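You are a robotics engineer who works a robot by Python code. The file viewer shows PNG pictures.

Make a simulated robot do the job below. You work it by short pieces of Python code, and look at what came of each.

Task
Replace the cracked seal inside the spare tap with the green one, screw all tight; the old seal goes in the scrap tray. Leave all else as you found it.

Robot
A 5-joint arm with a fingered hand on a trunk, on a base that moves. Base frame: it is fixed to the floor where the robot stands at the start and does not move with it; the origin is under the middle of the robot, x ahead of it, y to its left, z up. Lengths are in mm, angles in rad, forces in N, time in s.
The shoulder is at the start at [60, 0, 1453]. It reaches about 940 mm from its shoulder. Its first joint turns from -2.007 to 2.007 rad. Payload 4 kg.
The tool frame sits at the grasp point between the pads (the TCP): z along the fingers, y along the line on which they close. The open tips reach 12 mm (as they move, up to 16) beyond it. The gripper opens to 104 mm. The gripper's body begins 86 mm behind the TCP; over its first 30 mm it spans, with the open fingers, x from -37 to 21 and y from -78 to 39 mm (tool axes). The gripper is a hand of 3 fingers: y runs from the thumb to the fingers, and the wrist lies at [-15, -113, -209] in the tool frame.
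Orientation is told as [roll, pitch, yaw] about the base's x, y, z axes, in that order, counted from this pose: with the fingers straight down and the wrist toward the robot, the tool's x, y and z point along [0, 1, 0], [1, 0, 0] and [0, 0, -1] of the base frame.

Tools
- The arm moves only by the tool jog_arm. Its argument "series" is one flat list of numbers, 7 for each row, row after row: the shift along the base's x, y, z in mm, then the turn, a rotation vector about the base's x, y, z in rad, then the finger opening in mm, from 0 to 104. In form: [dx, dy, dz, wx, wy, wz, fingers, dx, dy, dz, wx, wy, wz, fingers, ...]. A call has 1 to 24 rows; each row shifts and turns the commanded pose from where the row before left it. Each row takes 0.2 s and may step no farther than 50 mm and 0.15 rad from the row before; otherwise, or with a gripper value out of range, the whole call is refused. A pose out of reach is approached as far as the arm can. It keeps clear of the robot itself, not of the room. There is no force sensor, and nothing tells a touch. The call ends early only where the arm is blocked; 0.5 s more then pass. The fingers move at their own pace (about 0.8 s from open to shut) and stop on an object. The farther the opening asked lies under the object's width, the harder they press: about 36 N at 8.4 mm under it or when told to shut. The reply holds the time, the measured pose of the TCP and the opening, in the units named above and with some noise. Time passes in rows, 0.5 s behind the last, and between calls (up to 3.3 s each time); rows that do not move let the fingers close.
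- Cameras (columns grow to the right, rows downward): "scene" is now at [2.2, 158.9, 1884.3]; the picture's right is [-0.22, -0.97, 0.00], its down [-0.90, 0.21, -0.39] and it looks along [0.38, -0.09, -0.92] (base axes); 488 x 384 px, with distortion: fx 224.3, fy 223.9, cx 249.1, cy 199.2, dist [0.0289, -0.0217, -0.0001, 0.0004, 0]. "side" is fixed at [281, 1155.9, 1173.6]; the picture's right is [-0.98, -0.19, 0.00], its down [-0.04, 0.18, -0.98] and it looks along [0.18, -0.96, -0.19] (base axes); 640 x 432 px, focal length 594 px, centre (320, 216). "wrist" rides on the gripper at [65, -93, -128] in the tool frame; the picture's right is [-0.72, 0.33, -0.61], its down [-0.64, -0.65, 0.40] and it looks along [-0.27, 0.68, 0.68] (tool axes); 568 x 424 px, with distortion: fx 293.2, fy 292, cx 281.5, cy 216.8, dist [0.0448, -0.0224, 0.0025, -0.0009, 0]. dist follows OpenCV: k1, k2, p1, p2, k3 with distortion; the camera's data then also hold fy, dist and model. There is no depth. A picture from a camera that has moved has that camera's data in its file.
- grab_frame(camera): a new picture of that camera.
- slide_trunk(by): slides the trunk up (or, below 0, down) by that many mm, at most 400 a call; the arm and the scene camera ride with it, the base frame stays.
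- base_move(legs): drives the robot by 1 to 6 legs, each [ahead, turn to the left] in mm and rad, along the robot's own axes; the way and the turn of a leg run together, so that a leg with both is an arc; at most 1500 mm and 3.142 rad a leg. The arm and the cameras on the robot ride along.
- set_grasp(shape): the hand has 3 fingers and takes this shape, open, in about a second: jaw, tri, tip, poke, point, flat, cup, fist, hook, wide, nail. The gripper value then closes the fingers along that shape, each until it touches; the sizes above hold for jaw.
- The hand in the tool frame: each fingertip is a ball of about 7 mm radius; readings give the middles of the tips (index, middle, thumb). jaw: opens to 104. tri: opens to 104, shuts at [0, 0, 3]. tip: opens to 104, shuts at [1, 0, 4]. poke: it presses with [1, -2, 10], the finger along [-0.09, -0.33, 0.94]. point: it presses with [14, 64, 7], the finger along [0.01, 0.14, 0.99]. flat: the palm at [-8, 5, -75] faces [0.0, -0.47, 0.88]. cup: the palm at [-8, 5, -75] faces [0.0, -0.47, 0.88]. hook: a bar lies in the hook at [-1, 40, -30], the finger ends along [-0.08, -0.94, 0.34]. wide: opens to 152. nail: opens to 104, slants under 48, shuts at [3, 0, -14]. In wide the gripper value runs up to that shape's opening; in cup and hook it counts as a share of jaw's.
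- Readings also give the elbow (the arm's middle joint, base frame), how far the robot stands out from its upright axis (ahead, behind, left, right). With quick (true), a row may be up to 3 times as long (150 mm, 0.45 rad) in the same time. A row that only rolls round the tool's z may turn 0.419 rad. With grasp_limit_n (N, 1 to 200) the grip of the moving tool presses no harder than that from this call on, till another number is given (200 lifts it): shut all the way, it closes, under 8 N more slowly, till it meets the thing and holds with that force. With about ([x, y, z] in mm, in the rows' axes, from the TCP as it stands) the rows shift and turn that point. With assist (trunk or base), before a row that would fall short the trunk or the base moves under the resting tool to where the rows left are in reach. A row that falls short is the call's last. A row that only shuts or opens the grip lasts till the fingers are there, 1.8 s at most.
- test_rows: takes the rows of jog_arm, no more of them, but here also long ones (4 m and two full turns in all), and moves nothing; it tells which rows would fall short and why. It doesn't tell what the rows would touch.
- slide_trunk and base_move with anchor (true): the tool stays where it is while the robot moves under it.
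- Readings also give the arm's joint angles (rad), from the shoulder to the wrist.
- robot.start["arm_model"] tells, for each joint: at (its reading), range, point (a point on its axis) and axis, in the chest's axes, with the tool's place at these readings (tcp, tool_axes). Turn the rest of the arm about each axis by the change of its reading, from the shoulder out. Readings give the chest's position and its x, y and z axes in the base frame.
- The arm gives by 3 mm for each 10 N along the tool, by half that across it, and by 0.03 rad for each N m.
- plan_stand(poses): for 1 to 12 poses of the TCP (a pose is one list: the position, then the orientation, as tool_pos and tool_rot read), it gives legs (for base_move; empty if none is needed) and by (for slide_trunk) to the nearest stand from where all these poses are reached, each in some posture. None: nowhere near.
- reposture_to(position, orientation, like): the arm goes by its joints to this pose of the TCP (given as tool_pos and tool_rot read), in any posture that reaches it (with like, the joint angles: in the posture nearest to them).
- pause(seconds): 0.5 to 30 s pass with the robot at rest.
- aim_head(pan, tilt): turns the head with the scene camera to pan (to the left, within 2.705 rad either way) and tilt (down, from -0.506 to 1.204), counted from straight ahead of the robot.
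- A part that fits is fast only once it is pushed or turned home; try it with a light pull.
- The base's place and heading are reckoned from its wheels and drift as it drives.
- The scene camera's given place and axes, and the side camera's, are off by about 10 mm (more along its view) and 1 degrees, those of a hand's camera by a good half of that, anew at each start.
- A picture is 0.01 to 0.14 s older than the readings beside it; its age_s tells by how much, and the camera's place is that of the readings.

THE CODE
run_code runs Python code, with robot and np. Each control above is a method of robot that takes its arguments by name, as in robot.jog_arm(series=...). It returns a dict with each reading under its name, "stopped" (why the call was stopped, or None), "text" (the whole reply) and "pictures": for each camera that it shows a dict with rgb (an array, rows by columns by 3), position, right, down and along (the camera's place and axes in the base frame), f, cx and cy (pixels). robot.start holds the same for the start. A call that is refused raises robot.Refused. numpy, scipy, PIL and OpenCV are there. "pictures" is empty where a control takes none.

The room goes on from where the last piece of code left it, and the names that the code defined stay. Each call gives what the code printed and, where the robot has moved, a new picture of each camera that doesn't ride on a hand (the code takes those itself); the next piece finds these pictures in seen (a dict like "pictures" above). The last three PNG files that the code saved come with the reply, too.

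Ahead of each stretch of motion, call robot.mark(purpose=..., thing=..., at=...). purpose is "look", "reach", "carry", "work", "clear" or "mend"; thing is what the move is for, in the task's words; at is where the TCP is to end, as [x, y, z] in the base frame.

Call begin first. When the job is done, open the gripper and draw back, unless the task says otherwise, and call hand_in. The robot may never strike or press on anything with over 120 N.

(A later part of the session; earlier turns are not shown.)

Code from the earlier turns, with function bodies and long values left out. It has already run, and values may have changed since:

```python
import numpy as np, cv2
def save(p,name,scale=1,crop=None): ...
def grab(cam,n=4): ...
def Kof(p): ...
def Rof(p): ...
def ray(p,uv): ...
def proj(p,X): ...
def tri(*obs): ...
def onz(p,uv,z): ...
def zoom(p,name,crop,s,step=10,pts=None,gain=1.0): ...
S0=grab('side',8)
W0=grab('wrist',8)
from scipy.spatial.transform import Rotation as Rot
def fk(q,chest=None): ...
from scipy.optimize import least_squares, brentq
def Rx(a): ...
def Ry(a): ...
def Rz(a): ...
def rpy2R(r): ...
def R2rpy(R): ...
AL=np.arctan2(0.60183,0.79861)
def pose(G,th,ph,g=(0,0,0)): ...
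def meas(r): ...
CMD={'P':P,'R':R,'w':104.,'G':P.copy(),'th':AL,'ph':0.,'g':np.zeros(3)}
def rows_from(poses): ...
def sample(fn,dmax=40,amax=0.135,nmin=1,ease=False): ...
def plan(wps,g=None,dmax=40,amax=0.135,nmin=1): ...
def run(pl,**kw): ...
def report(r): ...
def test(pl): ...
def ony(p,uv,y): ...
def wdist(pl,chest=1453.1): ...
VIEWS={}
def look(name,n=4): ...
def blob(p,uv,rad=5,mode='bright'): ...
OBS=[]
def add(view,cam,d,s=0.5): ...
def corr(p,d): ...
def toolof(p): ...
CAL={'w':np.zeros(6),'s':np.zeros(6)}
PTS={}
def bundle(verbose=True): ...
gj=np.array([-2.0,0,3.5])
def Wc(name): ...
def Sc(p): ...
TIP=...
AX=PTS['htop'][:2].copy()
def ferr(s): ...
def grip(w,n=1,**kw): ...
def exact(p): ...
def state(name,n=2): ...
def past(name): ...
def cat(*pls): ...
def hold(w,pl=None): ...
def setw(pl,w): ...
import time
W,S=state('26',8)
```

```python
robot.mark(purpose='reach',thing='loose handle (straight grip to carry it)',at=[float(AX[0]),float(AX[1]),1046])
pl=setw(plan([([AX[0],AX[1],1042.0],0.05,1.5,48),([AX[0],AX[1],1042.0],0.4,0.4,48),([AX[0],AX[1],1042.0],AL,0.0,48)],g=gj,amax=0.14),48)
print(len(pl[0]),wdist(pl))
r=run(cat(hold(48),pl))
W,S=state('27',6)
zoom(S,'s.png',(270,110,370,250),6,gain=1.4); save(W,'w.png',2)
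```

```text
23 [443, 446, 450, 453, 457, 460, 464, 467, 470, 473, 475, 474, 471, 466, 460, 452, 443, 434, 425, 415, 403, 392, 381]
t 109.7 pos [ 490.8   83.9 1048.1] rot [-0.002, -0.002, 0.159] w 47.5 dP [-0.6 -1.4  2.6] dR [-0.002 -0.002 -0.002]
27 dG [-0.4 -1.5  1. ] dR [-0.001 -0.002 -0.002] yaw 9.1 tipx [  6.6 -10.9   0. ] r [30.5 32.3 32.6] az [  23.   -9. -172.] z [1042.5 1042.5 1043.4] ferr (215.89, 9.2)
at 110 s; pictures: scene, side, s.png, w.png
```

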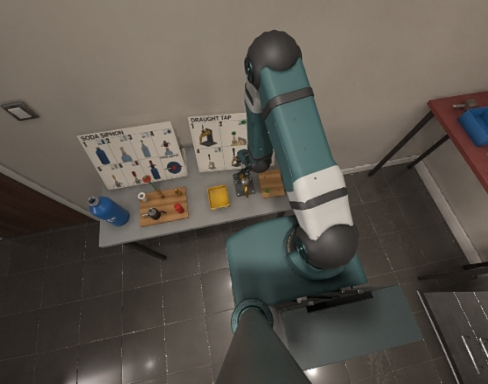

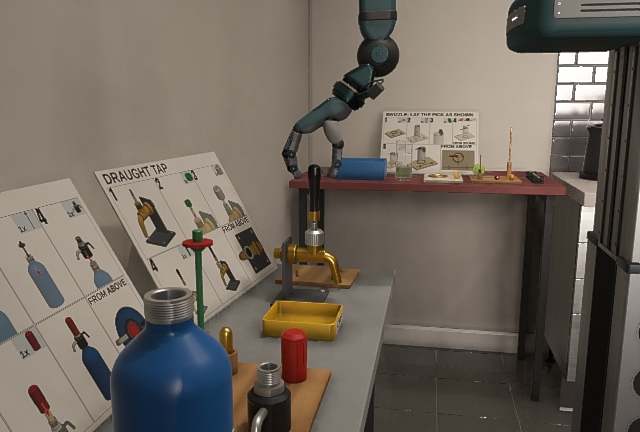

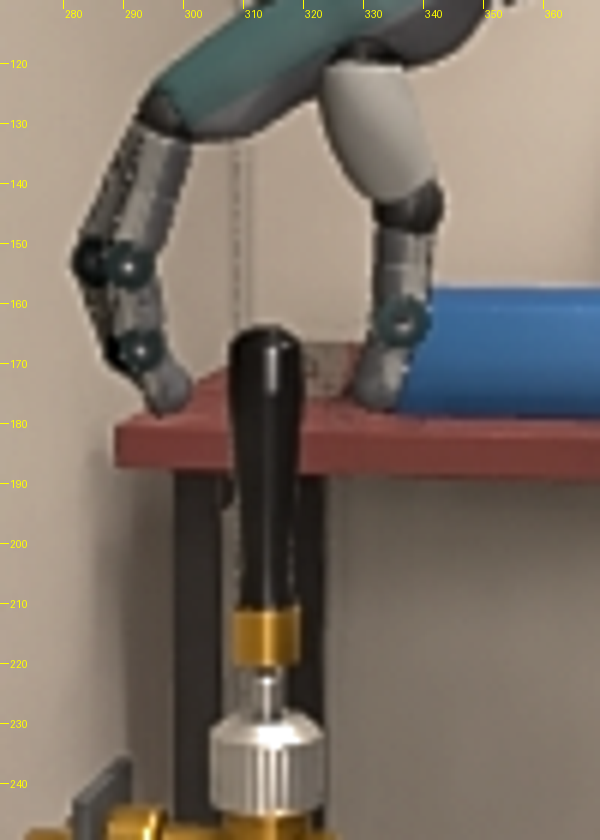

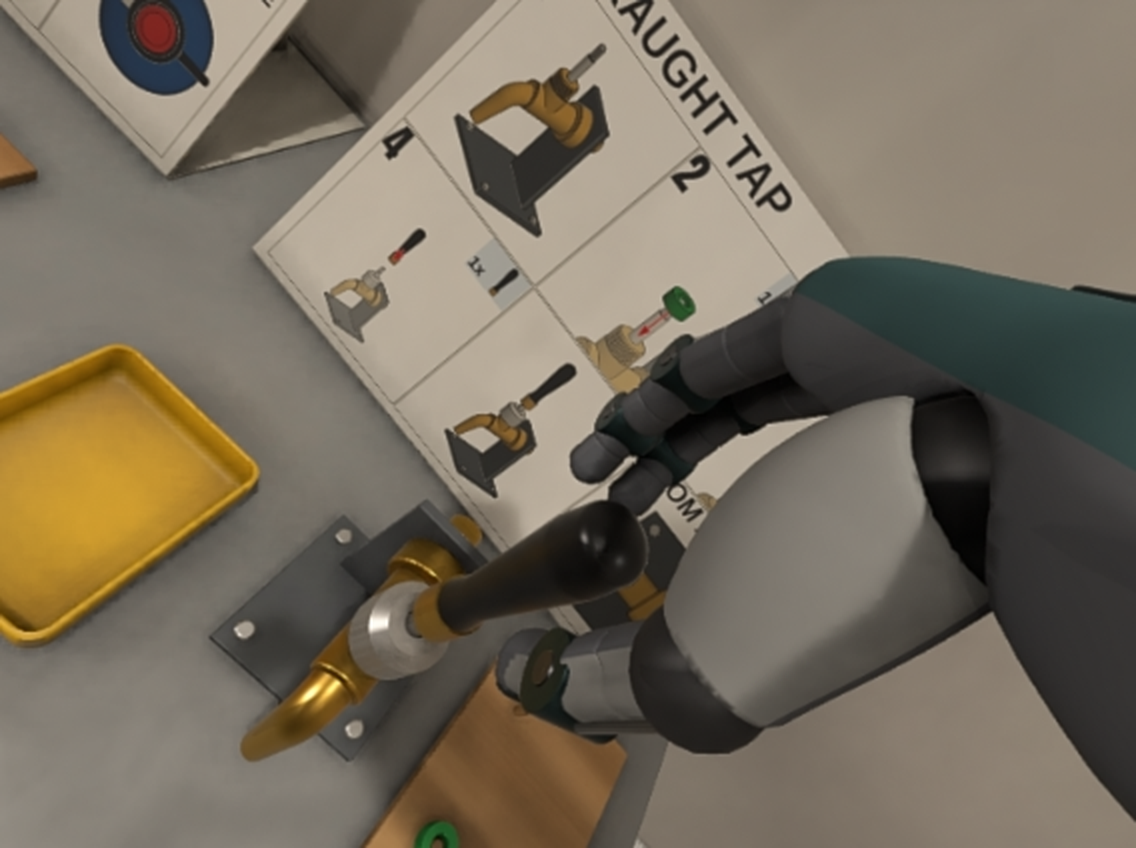

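```python
P,R=pose([AX[0]+0.4,AX[1]+0.8,1039.5],AL,0,gj)
r=run(([(P,R,34),(P,R,0),(P,R,0)],{}),grasp_limit_n=14)
W,S=state('28',4)
robot.mark(purpose='carry',thing='handle (to its peg on the board)',at=[552,-35,905])
r=run(plan([([AX[0]+0.4,AX[1]+0.8,1060],AL,0.0,0)],dmax=5))
W,S=state('29',6)
zoom(S,'s.png',(270,110,370,250),6,gain=1.4); zoom(W,'w.png',(150,230,340,360),6,gain=1.6)
```

```text
t 111.7 pos [ 490.8   84.8 1044. ] rot [-0.002, -0.001, 0.159] w 15.6 dP [-1.  -1.3  1. ] dR [-0.002 -0.001 -0.004]
28 dG [-1.2 -2.1 -0.6] dR [-0.003  0.002 -0.004] yaw 9.1 tipx [  5.9 -10.6   0.1] r [13.3 15.9 19.9] az [  39.  -29. -174.] z [1038.7 1038.6 1039.6] ferr (215.63, 9.04)
t 113.1 pos [ 490.    84.1 1063.9] rot [-0.003, -0.001, 0.159] w 16.1 dP [-1.8 -2.   0.4] dR [-0.003 -0.001 -0.004]
29 dG [-2.3 -2.7 -1. ] dR [-0.002  0.002 -0.005] yaw 9.0 tipx [  6.7 -10.6   0.1] r [11.6 15.2 21. ] az [  47.  -33. -173.] z [1058.  1058.7 1059.6] ferr (205.11, 9.28)
at 113 s; pictures: scene, side, s.png, w.png
```

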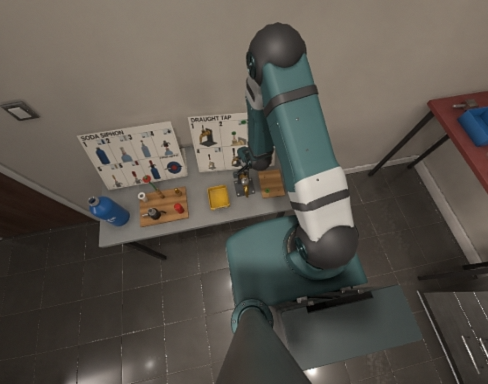

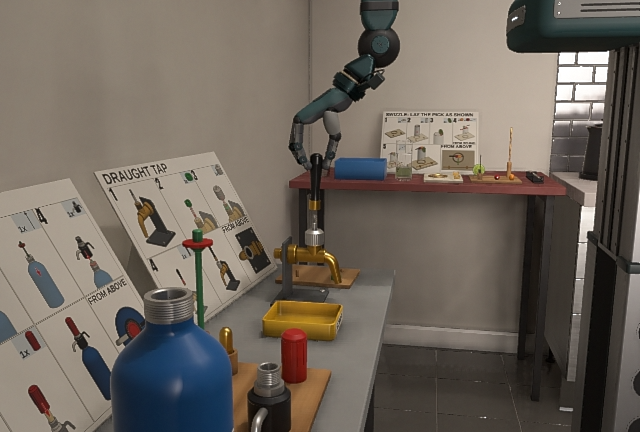

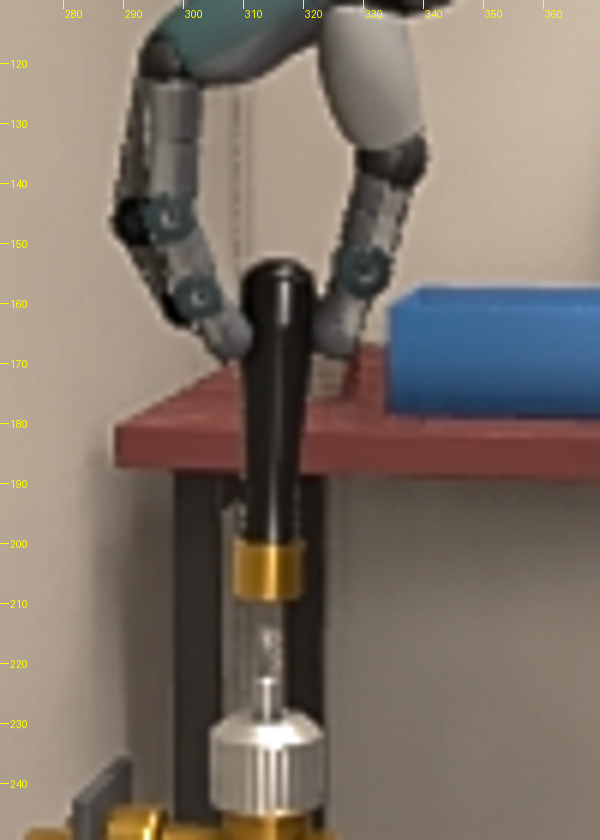

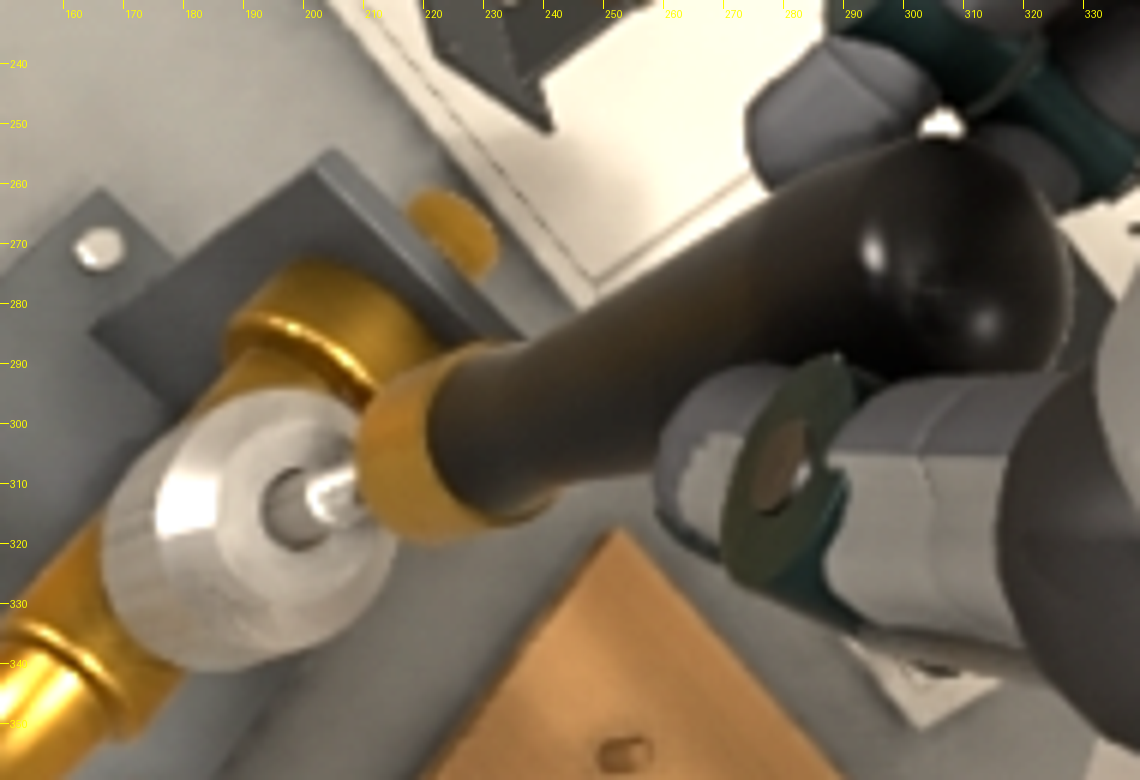

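```python
def onplane(p,uv,X0,n):
    o,v=ray(p,uv); return o+v*((X0-o)@n)/(v@n)
def circle(c,r,n=np.array([0,0,1.]),k=36):
    n=n/np.linalg.norm(n); a=np.cross(n,[0,1,0]);a/=np.linalg.norm(a);b=np.cross(n,a)
    t=np.linspace(0,2*np.pi,k,endpoint=False); return np.array(c)+r*(np.outer(np.cos(t),a)+np.outer(np.sin(t),b))
def fitcirc(p,uvs,z,r=None):
    X=np.array([onplane(p,uv,np.array([0,0,z]),np.array([0,0,1.]))[:2] for uv in uvs])
    c0=X.mean(0)
    f=(lambda x:np.linalg.norm(X-x[:2],axis=1)-(x[2] if r is None else r))
    so=least_squares(f,np.r_[c0,10.] if r is None else c0); return so.x,np.abs(so.fun).max()
def unz(pts,x0,y0,s): return [(x/s+x0-.5,y/s+y0-.5) for x,y in pts]
S=Sc(VIEWS['29']['s'])
for n,uv in [('ferr bot',(314.2,209.2)),('ferr top',(314.4,199.8)),('top',(315.8,152.4)),('stem top',(314,214.3)),('shoulder',(314,222.3)),('collar top',(314,229.0)),('collar edge',(314,231.7)),('collar bot',(314,243.5))]: print(n,ony(S,uv,AX[1]-2))
W=Wc('29')
zoom(VIEWS['29']['w'],'w.png',(160,275,260,350),12,gain=1.6)
zoom(VIEWS['29']['s'],'s.png',(298,190,330,250),18,gain=1.8)
```

```text
ferr bot [491.6  81.3 978.4]
ferr top [491.2  81.3 996.2]
top [ 488.5   81.3 1083.9]
stem top [492.   81.3 968.8]
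shoulder [492.   81.3 953.6]
collar top [492.   81.3 940.8]
collar edge [492.   81.3 935.6]
collar bot [492.   81.3 912.9]
at 113 s; pictures: w.png, s.png
```

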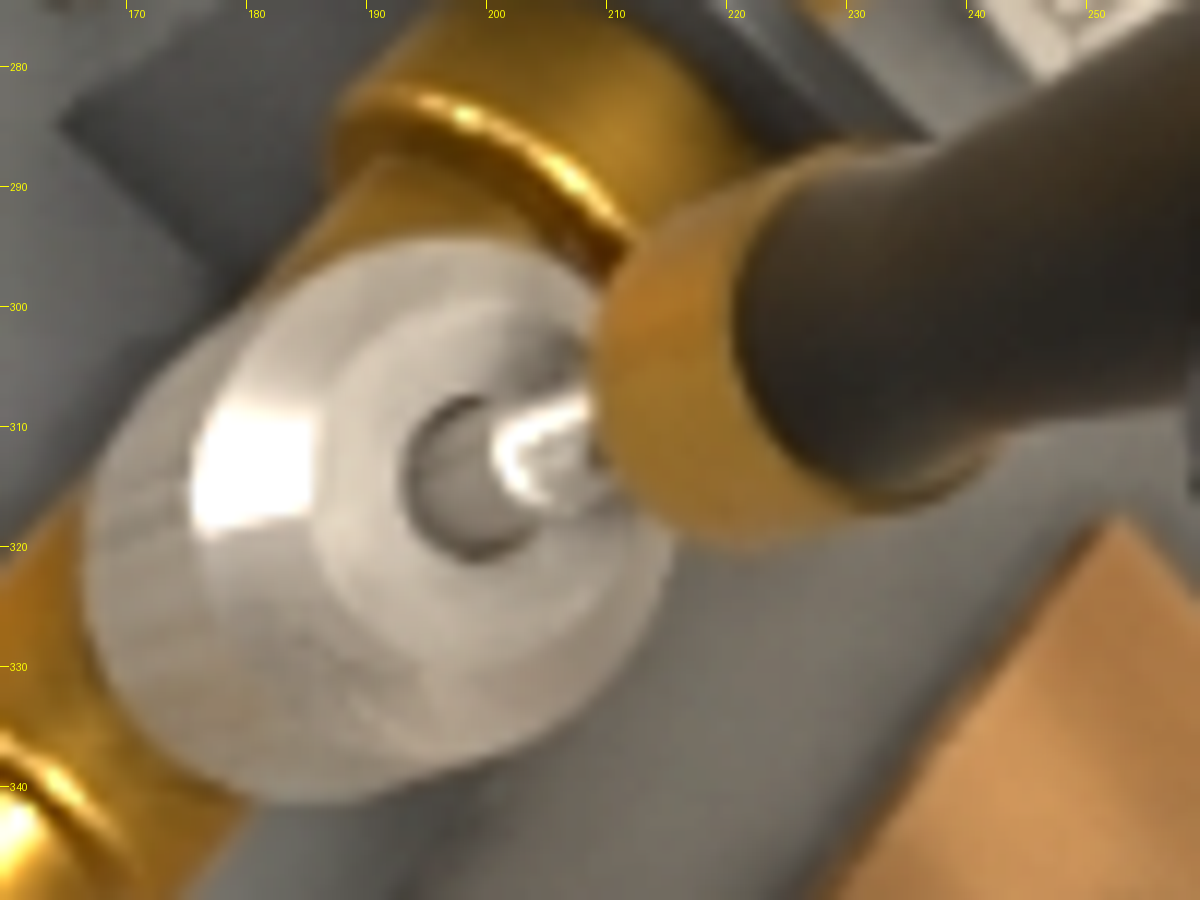

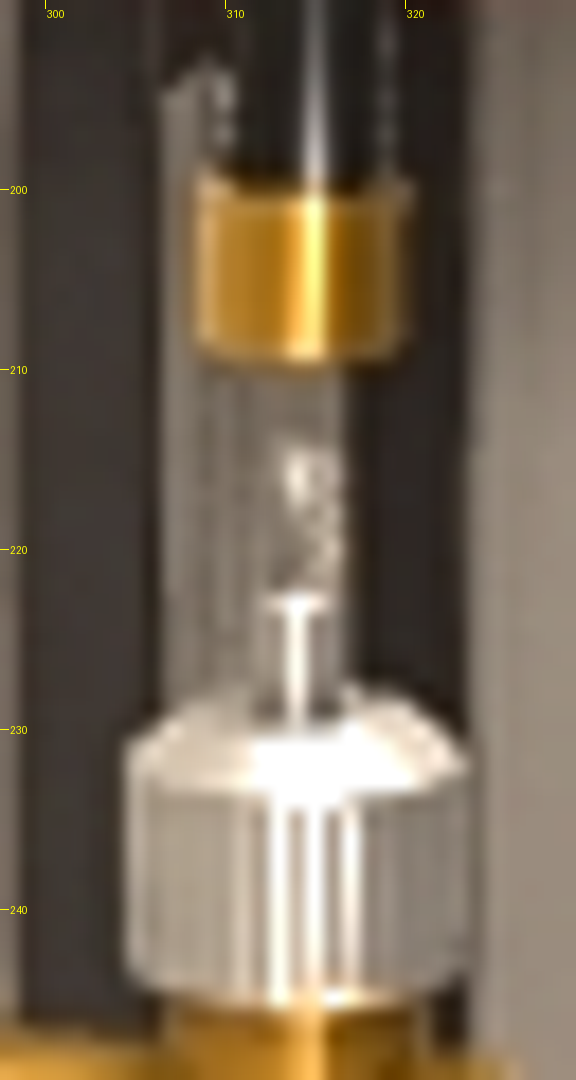

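```python
fb=unz([(605,285),(594,340),(592,400),(603,455),(635,505),(685,538),(745,549)],160,275,12)
print('ferrule bottom',fitcirc(W,fb,978.4),fitcirc(W,fb,978.4,10.2))
print('collar hole',onz(W,unz([(475,478)],160,275,12)[0],940.8))
ce=unz([(191,490),(215,375),(290,285),(440,234),(560,260),(672,545),(620,660),(520,735)],160,275,12)
print('collar edge',fitcirc(W,ce,935.6))
cb=unz([(100,470),(84,550),(95,660),(140,740),(220,790),(310,804)],160,275,12)
print('collar bot',fitcirc(W,cb,912.9),fitcirc(W,cb,912.9,17.3))
P,R=toolof(VIEWS['29']['w'])
c=fitcirc(W,fb,978.4,10.2)[0]; FB=R.T@(np.r_[c,978.4]-P); print('FB tool',FB, P)
print('screw',blob(VIEWS['29']['w'],(166,271),6),proj(W,PTS['sBL']),'peg',proj(W,PTS['pegtop']))
```

```text
ferrule bottom (array([490.33002108,  81.36134799,  10.35691899]), np.float64(0.23616041914983654)) (array([490.15015843,  81.42218824]), np.float64(0.2788520057831203))
collar hole [489.7  82.1 940.8]
collar edge (array([489.95464575,  82.27136365,  17.58907731]), np.float64(0.35286021854729555))
collar bot (array([489.56225349,  81.51279842,  17.22058118]), np.float64(0.17432595834004871)) (array([489.65517267,  81.48962046]), np.float64(0.1763067938311309))
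FB tool [-1.96183096  0.54247775 84.10891724] [ 489.47209878   83.4536783  1062.50627982]
screw (165.95, 270.94) [[166.12014007 269.10330588]] peg [[255.90845491 352.61320273]]
at 113 s; pictures: none, as the robot has not moved
```

```python
PEG=PTS['pegtop'].copy()
pl=plan([([505,40,975],AL,0,0),([540,-18,915],AL,0,0),([PEG[0],PEG[1],858],AL,0,0),([PEG[0],PEG[1],833],AL,0,0)],g=FB,dmax=22)
print(len(pl[0]),wdist(pl)); print(np.array([p+r@FB for p,r,w in pl[0]]).round())
r=run(pl)
W,S=look('30',6)
Wk=Wc('30'); P,R=toolof(W)
pts=np.vstack([proj(Wk,circle(P+R@FB,10.2)),proj(Wk,[PEG,PEG-[0,0,14],PTS['bBL'],PTS['bFL'],PTS['seal'],PTS['pin'],PTS['bBR']])])
zoom(W,'w.png',(160,255,280,365),10,gain=1.6,pts=pts); zoom(W,'w2.png',(40,180,400,424),3,step=20,gain=1.4,pts=pts)
zoom(S,'s.png',(265,195,345,290),10,gain=1.5)
```

```text
11 [374, 378, 387, 399, 413, 428, 443, 458, 473, 487, 500]
[[497.  64. 978.]
 [503.  45. 976.]
 [511.  27. 970.]
 [519.  12. 958.]
 [527.  -0. 944.]
 [535. -11. 928.]
 [541. -20. 911.]
 [547. -27. 893.]
 [551. -33. 874.]
 [552. -35. 853.]
 [552. -35. 833.]]
t 115.8 pos [551.3 -35.  918. ] rot [0.0, 0.003, -0.102] w 15.5 dP [-0.7 -2.3  0.9] dR [ 0.     0.003 -0.005]
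at 116 s; pictures: scene, side, w.png, w2.png, s.png
```

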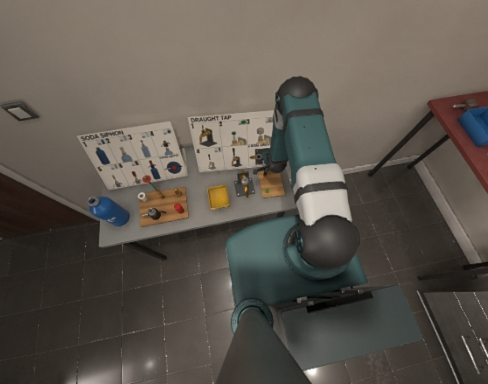

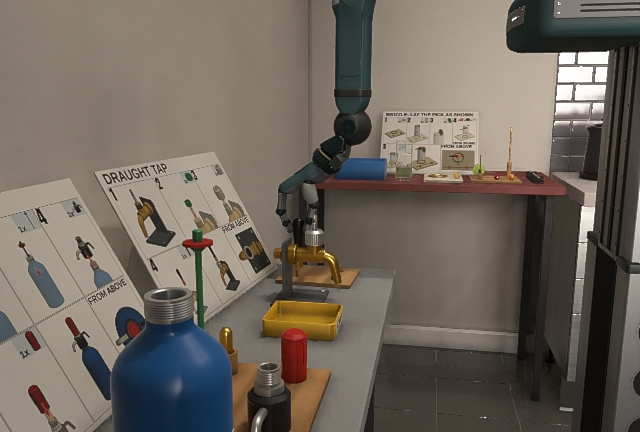

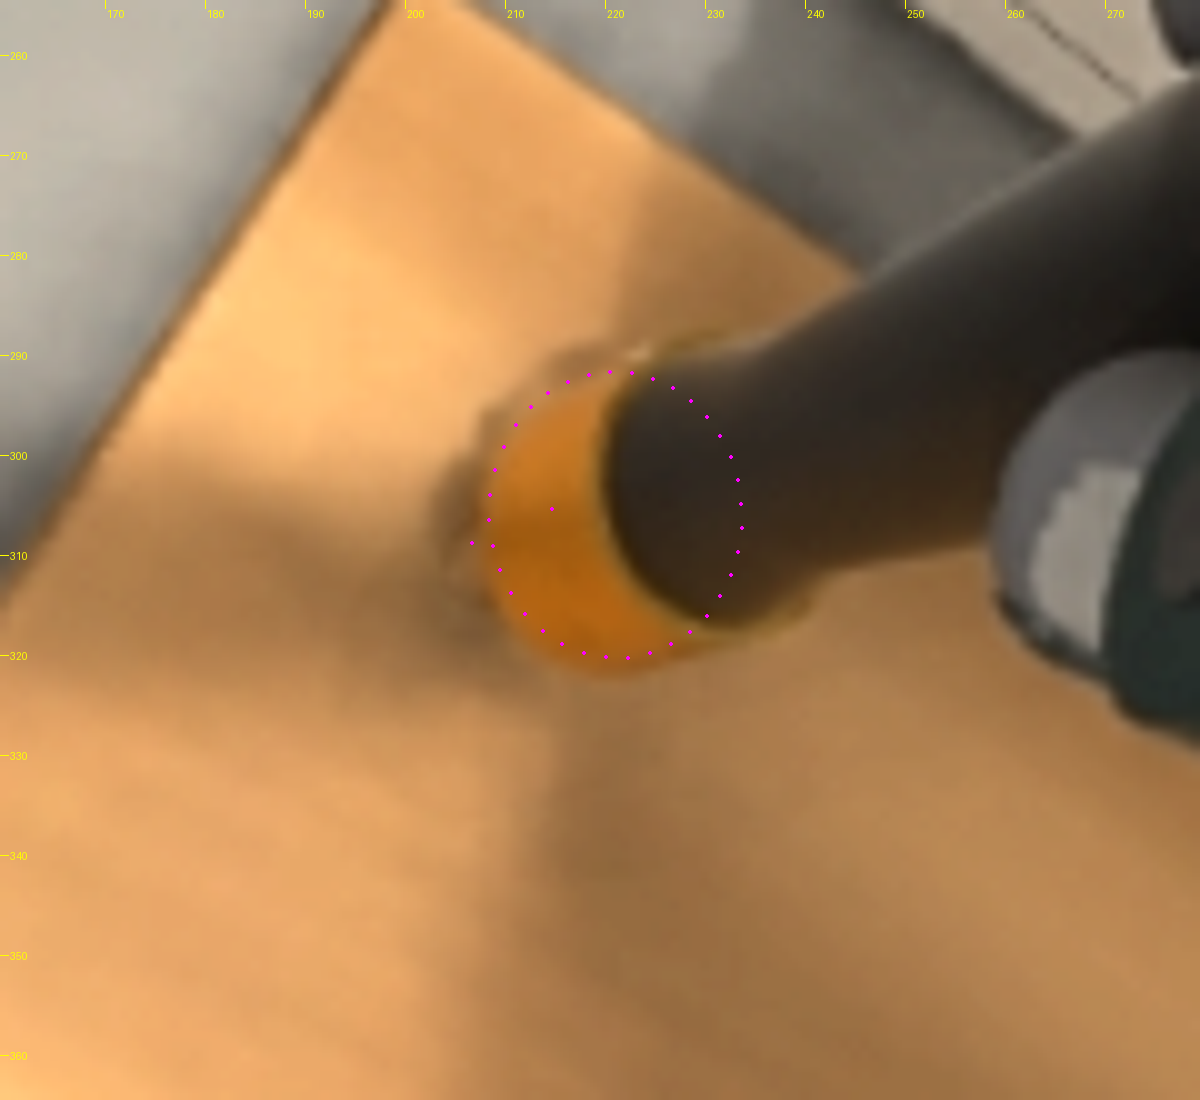

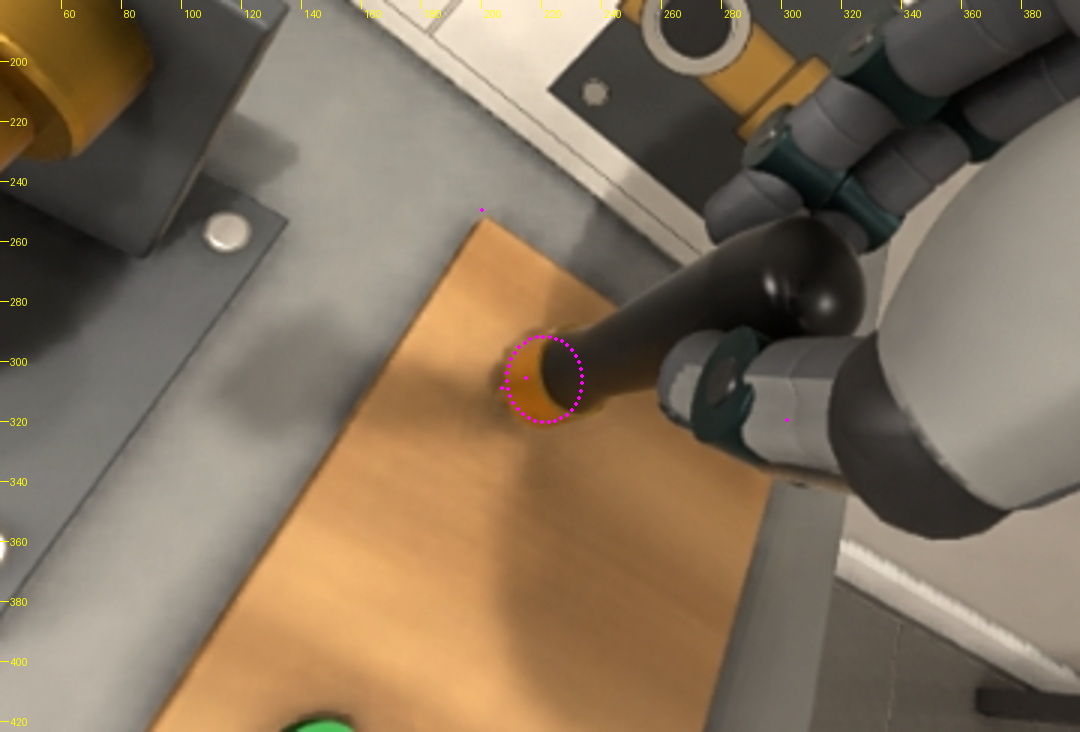

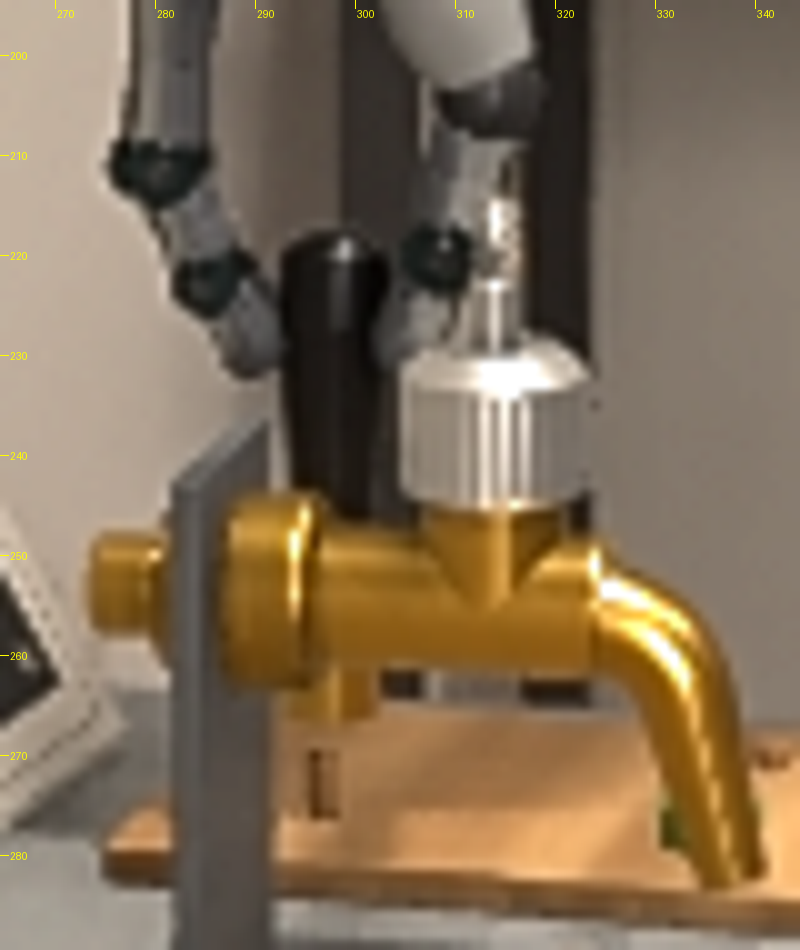

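```python
from scipy import ndimage as ndi
def findscrew(name,X):
    Wk=Wc(name); uv=proj(Wk,X)[0]; d=np.linalg.norm(X-Wk['position']); rp=4.3*293/d
    x,y=int(round(uv[0])),int(round(uv[1])); R_=int(rp*2+5)
    if not(R_<x<567-R_ and R_<y<423-R_): return None
    a=Wk['rgb'][y-R_:y+R_+1,x-R_:x+R_+1].astype(float); v=a.min(2)
    inner=v[R_-4:R_+5,R_-4:R_+5]; hi=np.percentile(inner,85)
    yy,xx=np.mgrid[-R_:R_+1,-R_:R_+1]
    lo=np.median(v[(np.hypot(xx,yy)>rp+2)&(np.hypot(xx,yy)<rp+4)])
    if hi-lo<25: return None
    lab,n=ndi.label(v>(lo+min(0.5*(hi-lo),45))); 
    k=lab[R_,R_] or lab[R_-2:R_+3,R_-2:R_+3].max()
    if k==0: return None
    m=lab==k; A=m.sum()
    cosv=abs((X-Wk['position'])[2])/d
    if not(0.6<A/(np.pi*rp*rp*cosv)<1.9): return None
    if m[0].any() or m[-1].any() or m[:,0].any() or m[:,-1].any(): return None
    C=np.cov(xx[m],yy[m]); ev=np.linalg.eigvalsh(C)
    if ev[0]/ev[1]<0.62: return None
    return (x+xx[m].mean(),y+yy[m].mean())
new=0
for k in VIEWS:
    if k in '0123' and len(k)==1: continue
    got={}
    for n in ['sFL','sFR','sBL','sBR']:
        u=findscrew(k,PTS[n])
        if u is not None: got[n]=u
    print(k,{n:(np.array(u)-proj(Wc(k),PTS[n])[0]).round(1).tolist() for n,u in got.items()})
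    VIEWS[k]['screws']=got
zoom(VIEWS['30']['w'],'w.png',(0,170,290,424),4,step=20,gain=1.4)
```

```text
4 {'sFR': [-0.6, 0.4], 'sBR': [-0.6, -0.0]}
5 {'sFL': [0.6, -0.4], 'sBL': [0.3, -0.8]}
6 {'sFL': [0.2, -0.5], 'sBL': [0.3, -0.9]}
7 {'sFL': [1.5, 0.3], 'sBL': [1.2, 0.3]}
8 {'sFL': [1.4, 0.9], 'sFR': [1.6, 1.0], 'sBL': [1.6, 0.9]}
9 {'sFL': [0.3, 2.0], 'sFR': [0.9, 1.8], 'sBL': [0.4, 1.0]}
10 {'sFR': [-0.8, 1.0], 'sBR': [-0.6, 0.4]}
11 {'sBR': [-0.1, 0.1]}
12 {'sFL': [-0.1, 0.1], 'sBL': [-0.1, 0.1], 'sBR': [-0.8, 0.5]}
13 {'sFL': [0.7, 2.3], 'sFR': [1.4, 2.2], 'sBL': [0.8, 1.7]}
14 {'sFR': [-1.0, 1.3], 'sBR': [0.1, 1.1]}
15 {}
16 {'sFL': [1.1, -0.4], 'sFR': [0.8, -0.1], 'sBL': [1.1, -0.1], 'sBR': [0.2, 0.3]}
17 {'sFL': [-0.3, 0.3], 'sBL': [-0.3, -0.5]}
18 {'sFR': [-0.8, 1.1], 'sBR': [-0.7, 0.7]}
19 {'sFR': [-0.3, 0.6], 'sBR': [-0.2, -0.1]}
20 {'sFL': [-0.0, -0.3], 'sBL': [-0.3, -0.3]}
21 {'sFR': [-0.1, 1.3], 'sBR': [-0.1, 1.1]}
22 {'sFR': [-1.3, 0.7], 'sBR': [-1.5, 0.7]}
23 {'sFL': [2.1, 0.2], 'sBL': [1.7, 0.7]}
24 {'sFL': [0.6, -2.0], 'sBL': [0.4, -1.9]}
25 {'sFL': [1.0, 1.0], 'sFR': [1.6, 1.4], 'sBR': [1.2, 0.3]}
26 {'sFR': [-0.9, -0.1], 'sBR': [-1.1, -0.8]}
27 {'sFR': [2.0, 0.0], 'sBL': [1.9, 0.3]}
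28 {'sFR': [0.9, 1.7], 'sBL': [0.7, 1.7]}
29 {'sFR': [0.0, 2.3], 'sBL': [-0.1, 1.7]}
30 {'sBR': [-1.0, 4.2]}
at 116 s; pictures: w.png
```

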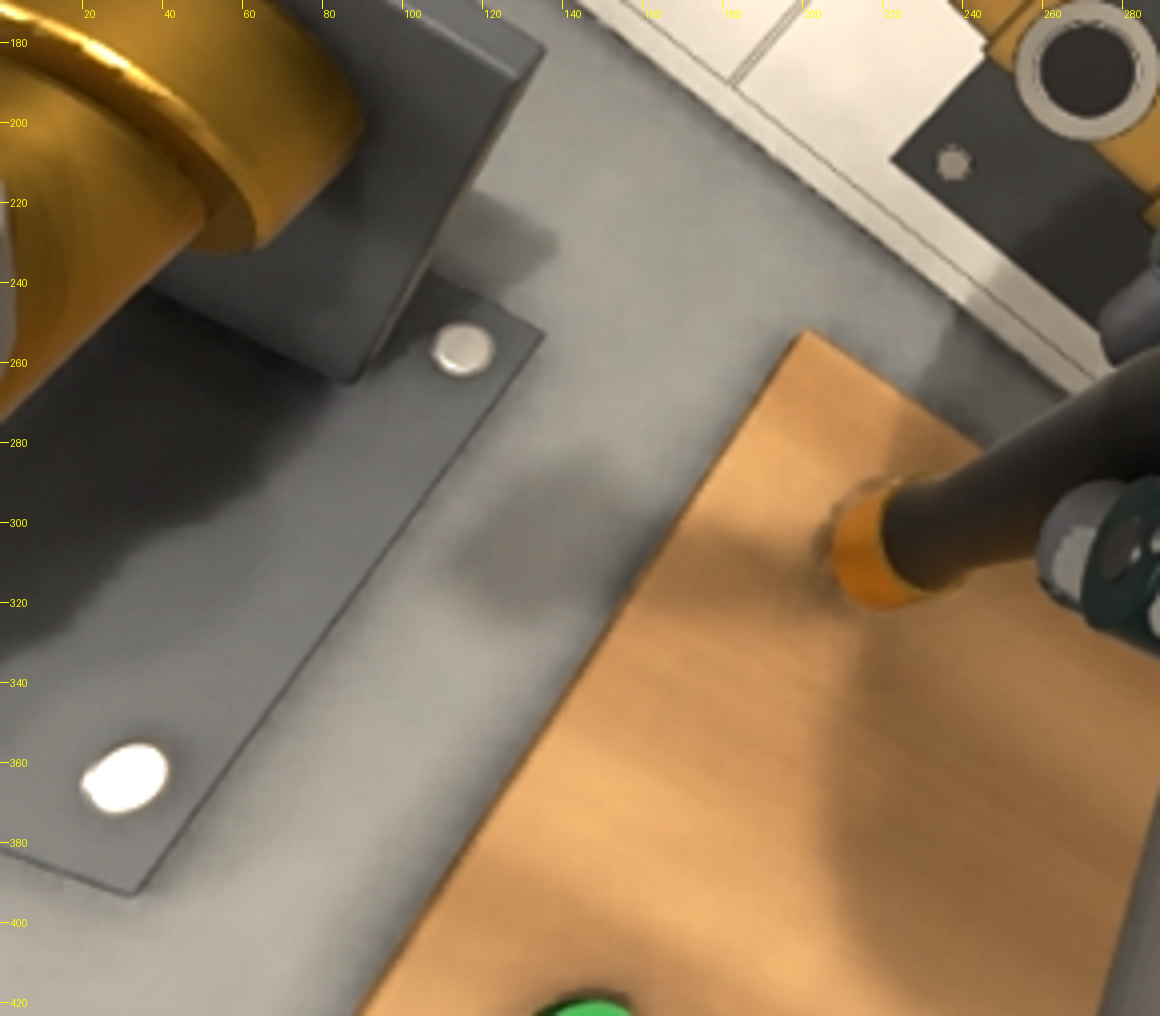

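```python
for k,v in VIEWS.items():
    if v.get('screws'): add(k,'w',v['screws'],0.4)
add('30','w',dict(sFR=(30.5,363.8),pFR=(32.5,393),bBL=(200.8,251.3),cs1=(237.6,210)),0.6)
add('29','w',dict(pegtop=(255.8,354.7),bBL=(252.7,317.3)),0.6)
add('9','w',dict(pegtop=(251.6,329.9)),0.6); add('17','w',dict(seal=(240.5,319.9),pin=(249.5,360.9)),0.6)
add('5','w',dict(pegtop=(303,340.8),bFL=(243,310.3)),0.6); add('6','w',dict(seal=(279.5,305.2),bFL=(244.2,303.4)),0.6)
add('28','w',{},0.6)
from scipy.sparse import lil_matrix
def fproj(Rc,pc,p,X):
    Xc=Rc.T@(X-pc); x,y=Xc[0]/Xc[2],Xc[1]/Xc[2]; d=p.get('dist')
    if d is not None:
        r2=x*x+y*y; k=1+d[0]*r2+d[1]*r2*r2
        x,y=x*k+2*d[2]*x*y+d[3]*(r2+2*x*x),y*k+d[2]*(r2+2*y*y)+2*d[3]*x*y
    return np.array([p['f']*x+p['cx'],p.get('fy',p['f'])*y+p['cy']])
DV={}
def jit(p,dv):
    P,_=toolof(p); Q=Rot.from_rotvec(dv[3:]).as_matrix(); q=dict(p)
    q['position']=P+dv[:3]+Q@(p['position']-P); q['right'],q['down'],q['along']=(Q@Rof(p).T).T; return q
def bundle(verbose=True):
    names=sorted({o[2] for o in OBS if sum(1 for q in OBS if q[2]==o[2])>1})
    vs=sorted({o[0] for o in OBS if o[1]=='w'}|{t[0] for t in TIP})
    X0=[PTS[n] if n in PTS else tri(*[(VIEWS[o[0]][o[1]],o[3]) for o in OBS if o[2]==n])[0] for n in names]
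    x0=np.r_[CAL['w'],CAL['s'],np.ravel([DV.get(v,np.zeros(6)) for v in vs]),np.ravel(X0)]
    pre={v:(Rof(VIEWS[v]['w']).T,VIEWS[v]['w']['position'])+toolof(VIEWS[v]['w']) for v in vs}
    Rs=Rof(S0).T; nv=len(vs)
    def res(x,det=False):
        dv=x[12:12+6*nv].reshape(-1,6); Q=Rot.from_rotvec(dv[:,3:]).as_matrix(); X=dict(zip(names,x[12+6*nv:].reshape(-1,3)))
        Qw=Rot.from_rotvec(x[3:6]).as_matrix(); sc=(Rs@Rot.from_rotvec(x[9:12]).as_matrix(),S0['position']+Rs@x[6:9],S0)
        cams={};tl={}
        for i,v in enumerate(vs):
            Rc,pc,P,R=pre[v]; Rc2=Q[i]@Rc; pc2=P+dv[i,:3]+Q[i]@(pc-P)
            cams[v]=(Rc2@Qw,pc2+Rc2@x[:3],W0); tl[v]=(P+dv[i,:3],Q[i]@R)
        out=[];D=[]
        for v,c,n,uv,s in OBS:
            if n in X: e=fproj(*(cams[v] if c=='w' else sc),X[n])-uv; out+=list(e/s); D.append((v,c,n,e.round(1)))
        for v,c,f,uv,s in TIP:
            P,R=tl[v]; e=fproj(*(cams[v] if c=='w' else sc),P+R@np.array(VIEWS[v]['r']['fingertips'][f]))-uv; out+=list(e/s); D.append((v,c,f,e.round(1)))
        out+=list(x[:3]/np.array([4,4,8]))+list(x[3:6]/0.01)+list(x[6:9]/np.array([8,8,15]))+list(x[9:12]/0.017)
        out+=list((dv/np.array([.9,.9,.9,.0018,.0018,.0018])).ravel())
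        return D if det else np.array(out)
    so=least_squares(res,x0,loss='soft_l1',f_scale=2.5,x_scale='jac',max_nfev=25)
    x=so.x; CAL['w'],CAL['s']=x[:6],x[6:12]
    sd=np.sqrt(np.diag(np.linalg.pinv(so.jac.T@so.jac)))
    for i,v in enumerate(vs): DV[v]=x[12+6*i:18+6*i]
    print('cal w',x[:6].round(4),sd[:6].round(4)); print('cal s',x[6:12].round(4))
    for i,n in enumerate(names):
        j=12+6*nv+3*i; PTS[n]=x[j:j+3]; print(n,x[j:j+3].round(1),sd[j:j+3].round(1))
    if verbose: print([d for d in res(x,True) if np.abs(d[3]).max()>0.9])
def Wc(name): return corr(jit(VIEWS[name]['w'],DV.get(name,np.zeros(6))),CAL['w'])
def Tc(name): return toolof(jit(VIEWS[name]['w'],DV.get(name,np.zeros(6))))
# the handle top moved after view 3 only by rising; keep those observations as they are
t=time.time(); bundle(); print(time.time()-t)
for k in ['1','2','3','6','11','19','22','27','29','30']:
    P,R=Tc(k); c=VIEWS[k]['cmd']; print(k,(P-c['P']).round(1),Rot.from_matrix(R@c['R'].T).as_rotvec().round(4))
fb=unz([(497,440),(482,500),(484,570),(505,630),(550,668),(610,679)],160,255,10)
print(ony(Sc(VIEWS['30']['s']),(297.3,266.3),-35),ony(Sc(VIEWS['30']['s']),(296.75,269.6),-35))
P,R=Tc('30'); zf=(P+R@FB)[2]; print(zf,fitcirc(Wc('30'),fb,zf,10.2),PTS['pegtop'])
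```

```text
cal w [-4.5357e+00  8.6000e-03  1.0039e+01 -1.1000e-02 -1.3300e-02  5.2000e-03] [0.4791 0.4231 0.8946 0.0015 0.0017 0.0025]
cal s [-2.2210e+00 -2.4569e+00  4.4887e+00 -1.5000e-03  7.4000e-03  3.0000e-04]
bBL [593.9  -8.7 808.5] [0.7 0.6 1.6]
bBR [ 585.8 -126.5  811. ] [1.1 2.2 4.7]
bFL [435.6   1.3 808.5] [0.6 0.6 1.4]
bFR [ 428.  -117.1  810. ] [0.9 1.2 2.1]
cardBL [659.2 308.  804.5] [1.8 2.2 4.4]
cardBR [ 614.4 -107.6  807.3] [0.9 1.1 1.9]
cs1 [637.  -15.6 830.1] [0.9 0.6 1.8]
cs2 [630.4 -82.1 829. ] [0.9 1.  2.1]
htop [ 492.1   83.1 1049.8] [0.4 0.5 1. ]
pBL [567.5 132.2 802.6] [0.9 0.8 4.5]
pFL [472.6 132.5 803.7] [0.7 0.6 1.9]
pFR [472.6  33.2 805.7] [0.4 0.4 3.4]
pegtop [552.3 -35.5 822.2] [0.6 0.7 1.5]
pin [464.8 -90.2 814.1] [0.7 1.  1.9]
sBL [555.9 122.8 808. ] [0.4 0.3 1.5]
sBR [555.9  42.4 808.6] [0.4 0.3 1.4]
sFL [483.9 122.7 808.6] [0.3 0.3 1.2]
sFR [483.8  42.8 808. ] [0.3 0.3 1.3]
seal [468.4 -30.3 819.1] [0.5 0.6 1.5]
[('0', 's', 'htop', array([-0.1, -1.5])), ('5', 'w', 'pegtop', array([ 21.9, -70.1])), ('5', 'w', 'bFL', array([-1.3,  0.1])), ('2', 'w', 2, array([0.2, 1.4])), ('3', 'w', 1, array([0.8, 1.7])), ('3', 's', 0, array([-2.3, -0.5]))]
8.335626363754272
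1 [0.4 1.9 0.5] [-0.0003  0.0013 -0.0104]
2 [0.4 1.  0.3] [ 0.0013  0.0038 -0.0121]
3 [ 1.7  1.3 -1.3] [ 0.0002  0.0026 -0.0102]
6 [-0.1  1.   1.2] [-0.0031 -0.0013 -0.0128]
11 [-0.3 -0.5  0.3] [ 0.0016 -0.0011  0.0013]
19 [-0.5  0.5  1.7] [ 0.0033 -0.0052 -0.0015]
22 [ 0.5 -1.2  2. ] [ 0.0037 -0.0039 -0.0004]
27 [-1.3 -1.3  0.7] [-0.0011 -0.0013 -0.002 ]
29 [-1.1 -2.6 -0.9] [-0.0021  0.0008 -0.0052]
30 [-0.3 -2.1  0.2] [-0.0006  0.0035 -0.005 ]
[551.2 -35.  831.9] [552.4 -35.  824.6]
833.1611228973858 (array([550.59884637, -36.05443471]), np.float64(0.47579430387103017)) [552.31599265 -35.45432889 822.15087624]
at 116 s; pictures: none, as the robot has not moved
```

```python
OBS[:]=[(o if not (o[0]=='5' and o[2]=='pegtop') else (o[0],o[1],'pin',o[3],o[4])) for o in OBS]
Gp=np.array([PEG[0]+1.4,PEG[1]+0.5,0])
r=run(plan([([Gp[0],Gp[1],828],AL,0,0),([Gp[0],Gp[1],817.5],AL,0,0)],dmax=4))
W,S=look('31',5)
Wk=Wc('31'); P,R=toolof(W)
pts=np.vstack([proj(Wk,circle(P+R@FB,10.2)),proj(Wk,[PTS['pegtop'],PTS['bBL']])])
zoom(W,'w.png',(160,235,340,355),6,gain=1.6,pts=pts)
zoom(S,'s.png',(265,195,345,290),10,gain=1.5)
```

```text
t 117.1 pos [552.1 -34.1 903.4] rot [0.0, 0.003, -0.1] w 15.4 dP [-1.3 -1.9  1.8] dR [ 0.     0.003 -0.004]
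at 117 s; pictures: scene, side, w.png, s.png
```

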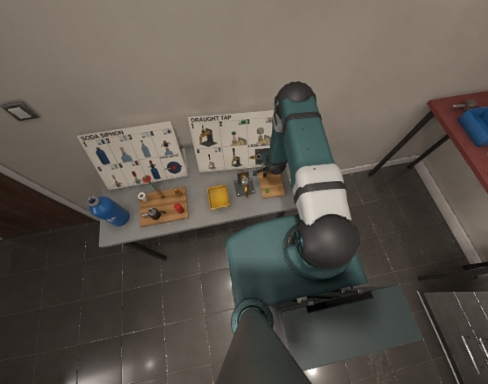

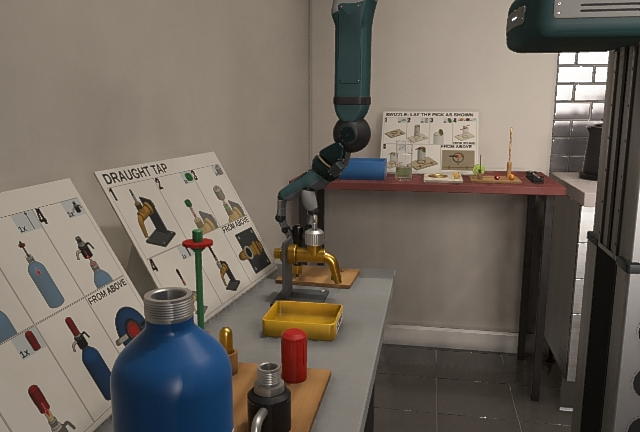

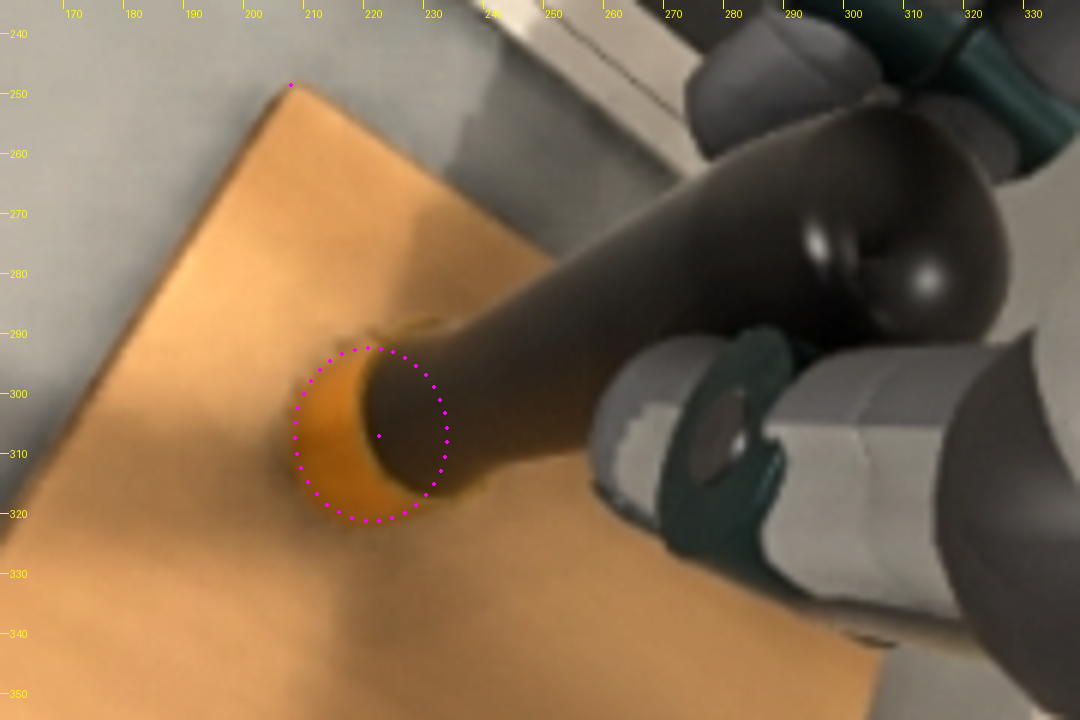

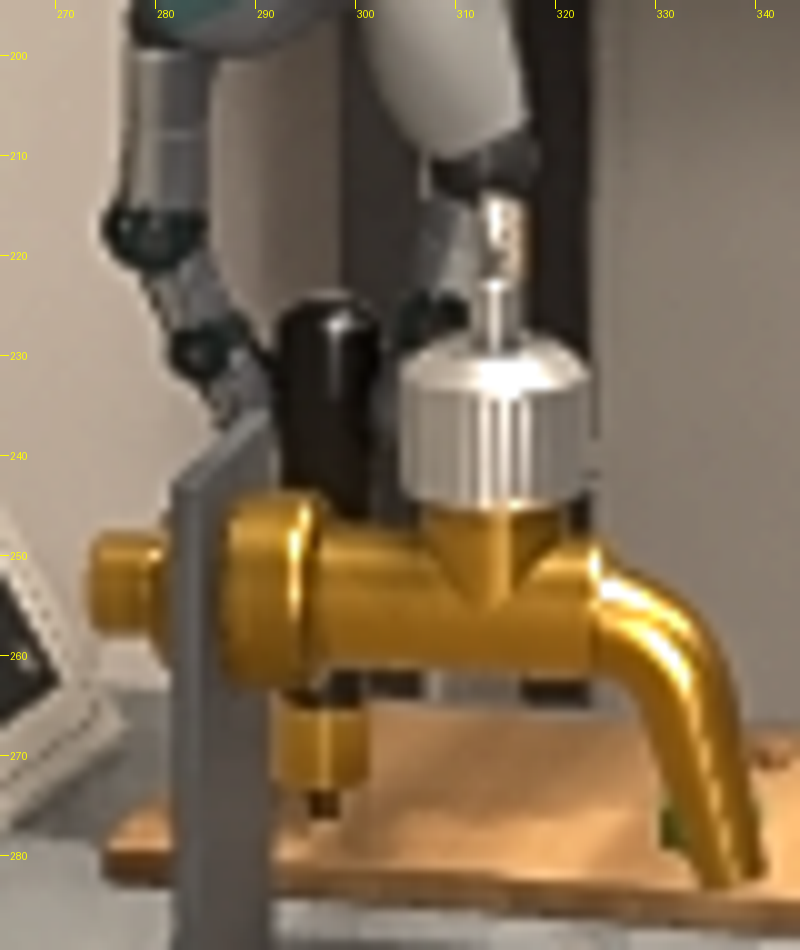

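```python
r=run(plan([([Gp[0],Gp[1],808.3],AL,0,0)],dmax=4))
W,S=look('32',4); HPEG=dict(CMD)
zoom(S,'s.png',(265,195,345,290),8,gain=1.5)
Wk=Wc('32'); P,R=toolof(W)
zoom(W,'w.png',(160,235,340,355),5,gain=1.6,pts=proj(Wk,circle(P+R@FB,10.2)))
def thph(gam,psi):
    ph=np.arcsin(np.cos(gam)*np.sin(psi)/np.cos(AL))
    return np.arctan2(np.sin(AL),np.cos(AL)*np.cos(ph))-np.arctan2(np.sin(gam),np.cos(gam)*np.cos(psi)),ph
for psi in (-0.6,-0.5,0,0.5,0.6):
    th,ph=thph(0.08,psi); P,R=pose([492,83,927],th,ph,gj); print(psi,np.round([th,ph],2),np.degrees(R2rpy(R)).round(1))
```

```text
t 117.9 pos [551.9 -32.8 895.2] rot [0.002, 0.001, -0.1] w 15.5 dP [-1.5 -0.6  2.8] dR [ 0.002  0.001 -0.004]
-0.6 [ 0.72 -0.78] [ 27.7   4.6 -28.1]
-0.5 [ 0.66 -0.64] [ 21.7   4.6 -22.1]
0 [0.57 0.  ] [0.  4.6 9.2]
0.5 [0.66 0.64] [-21.7   4.6  41.1]
0.6 [0.72 0.78] [-27.7   4.6  47.5]
at 118 s; pictures: scene, side, s.png, w.png
```

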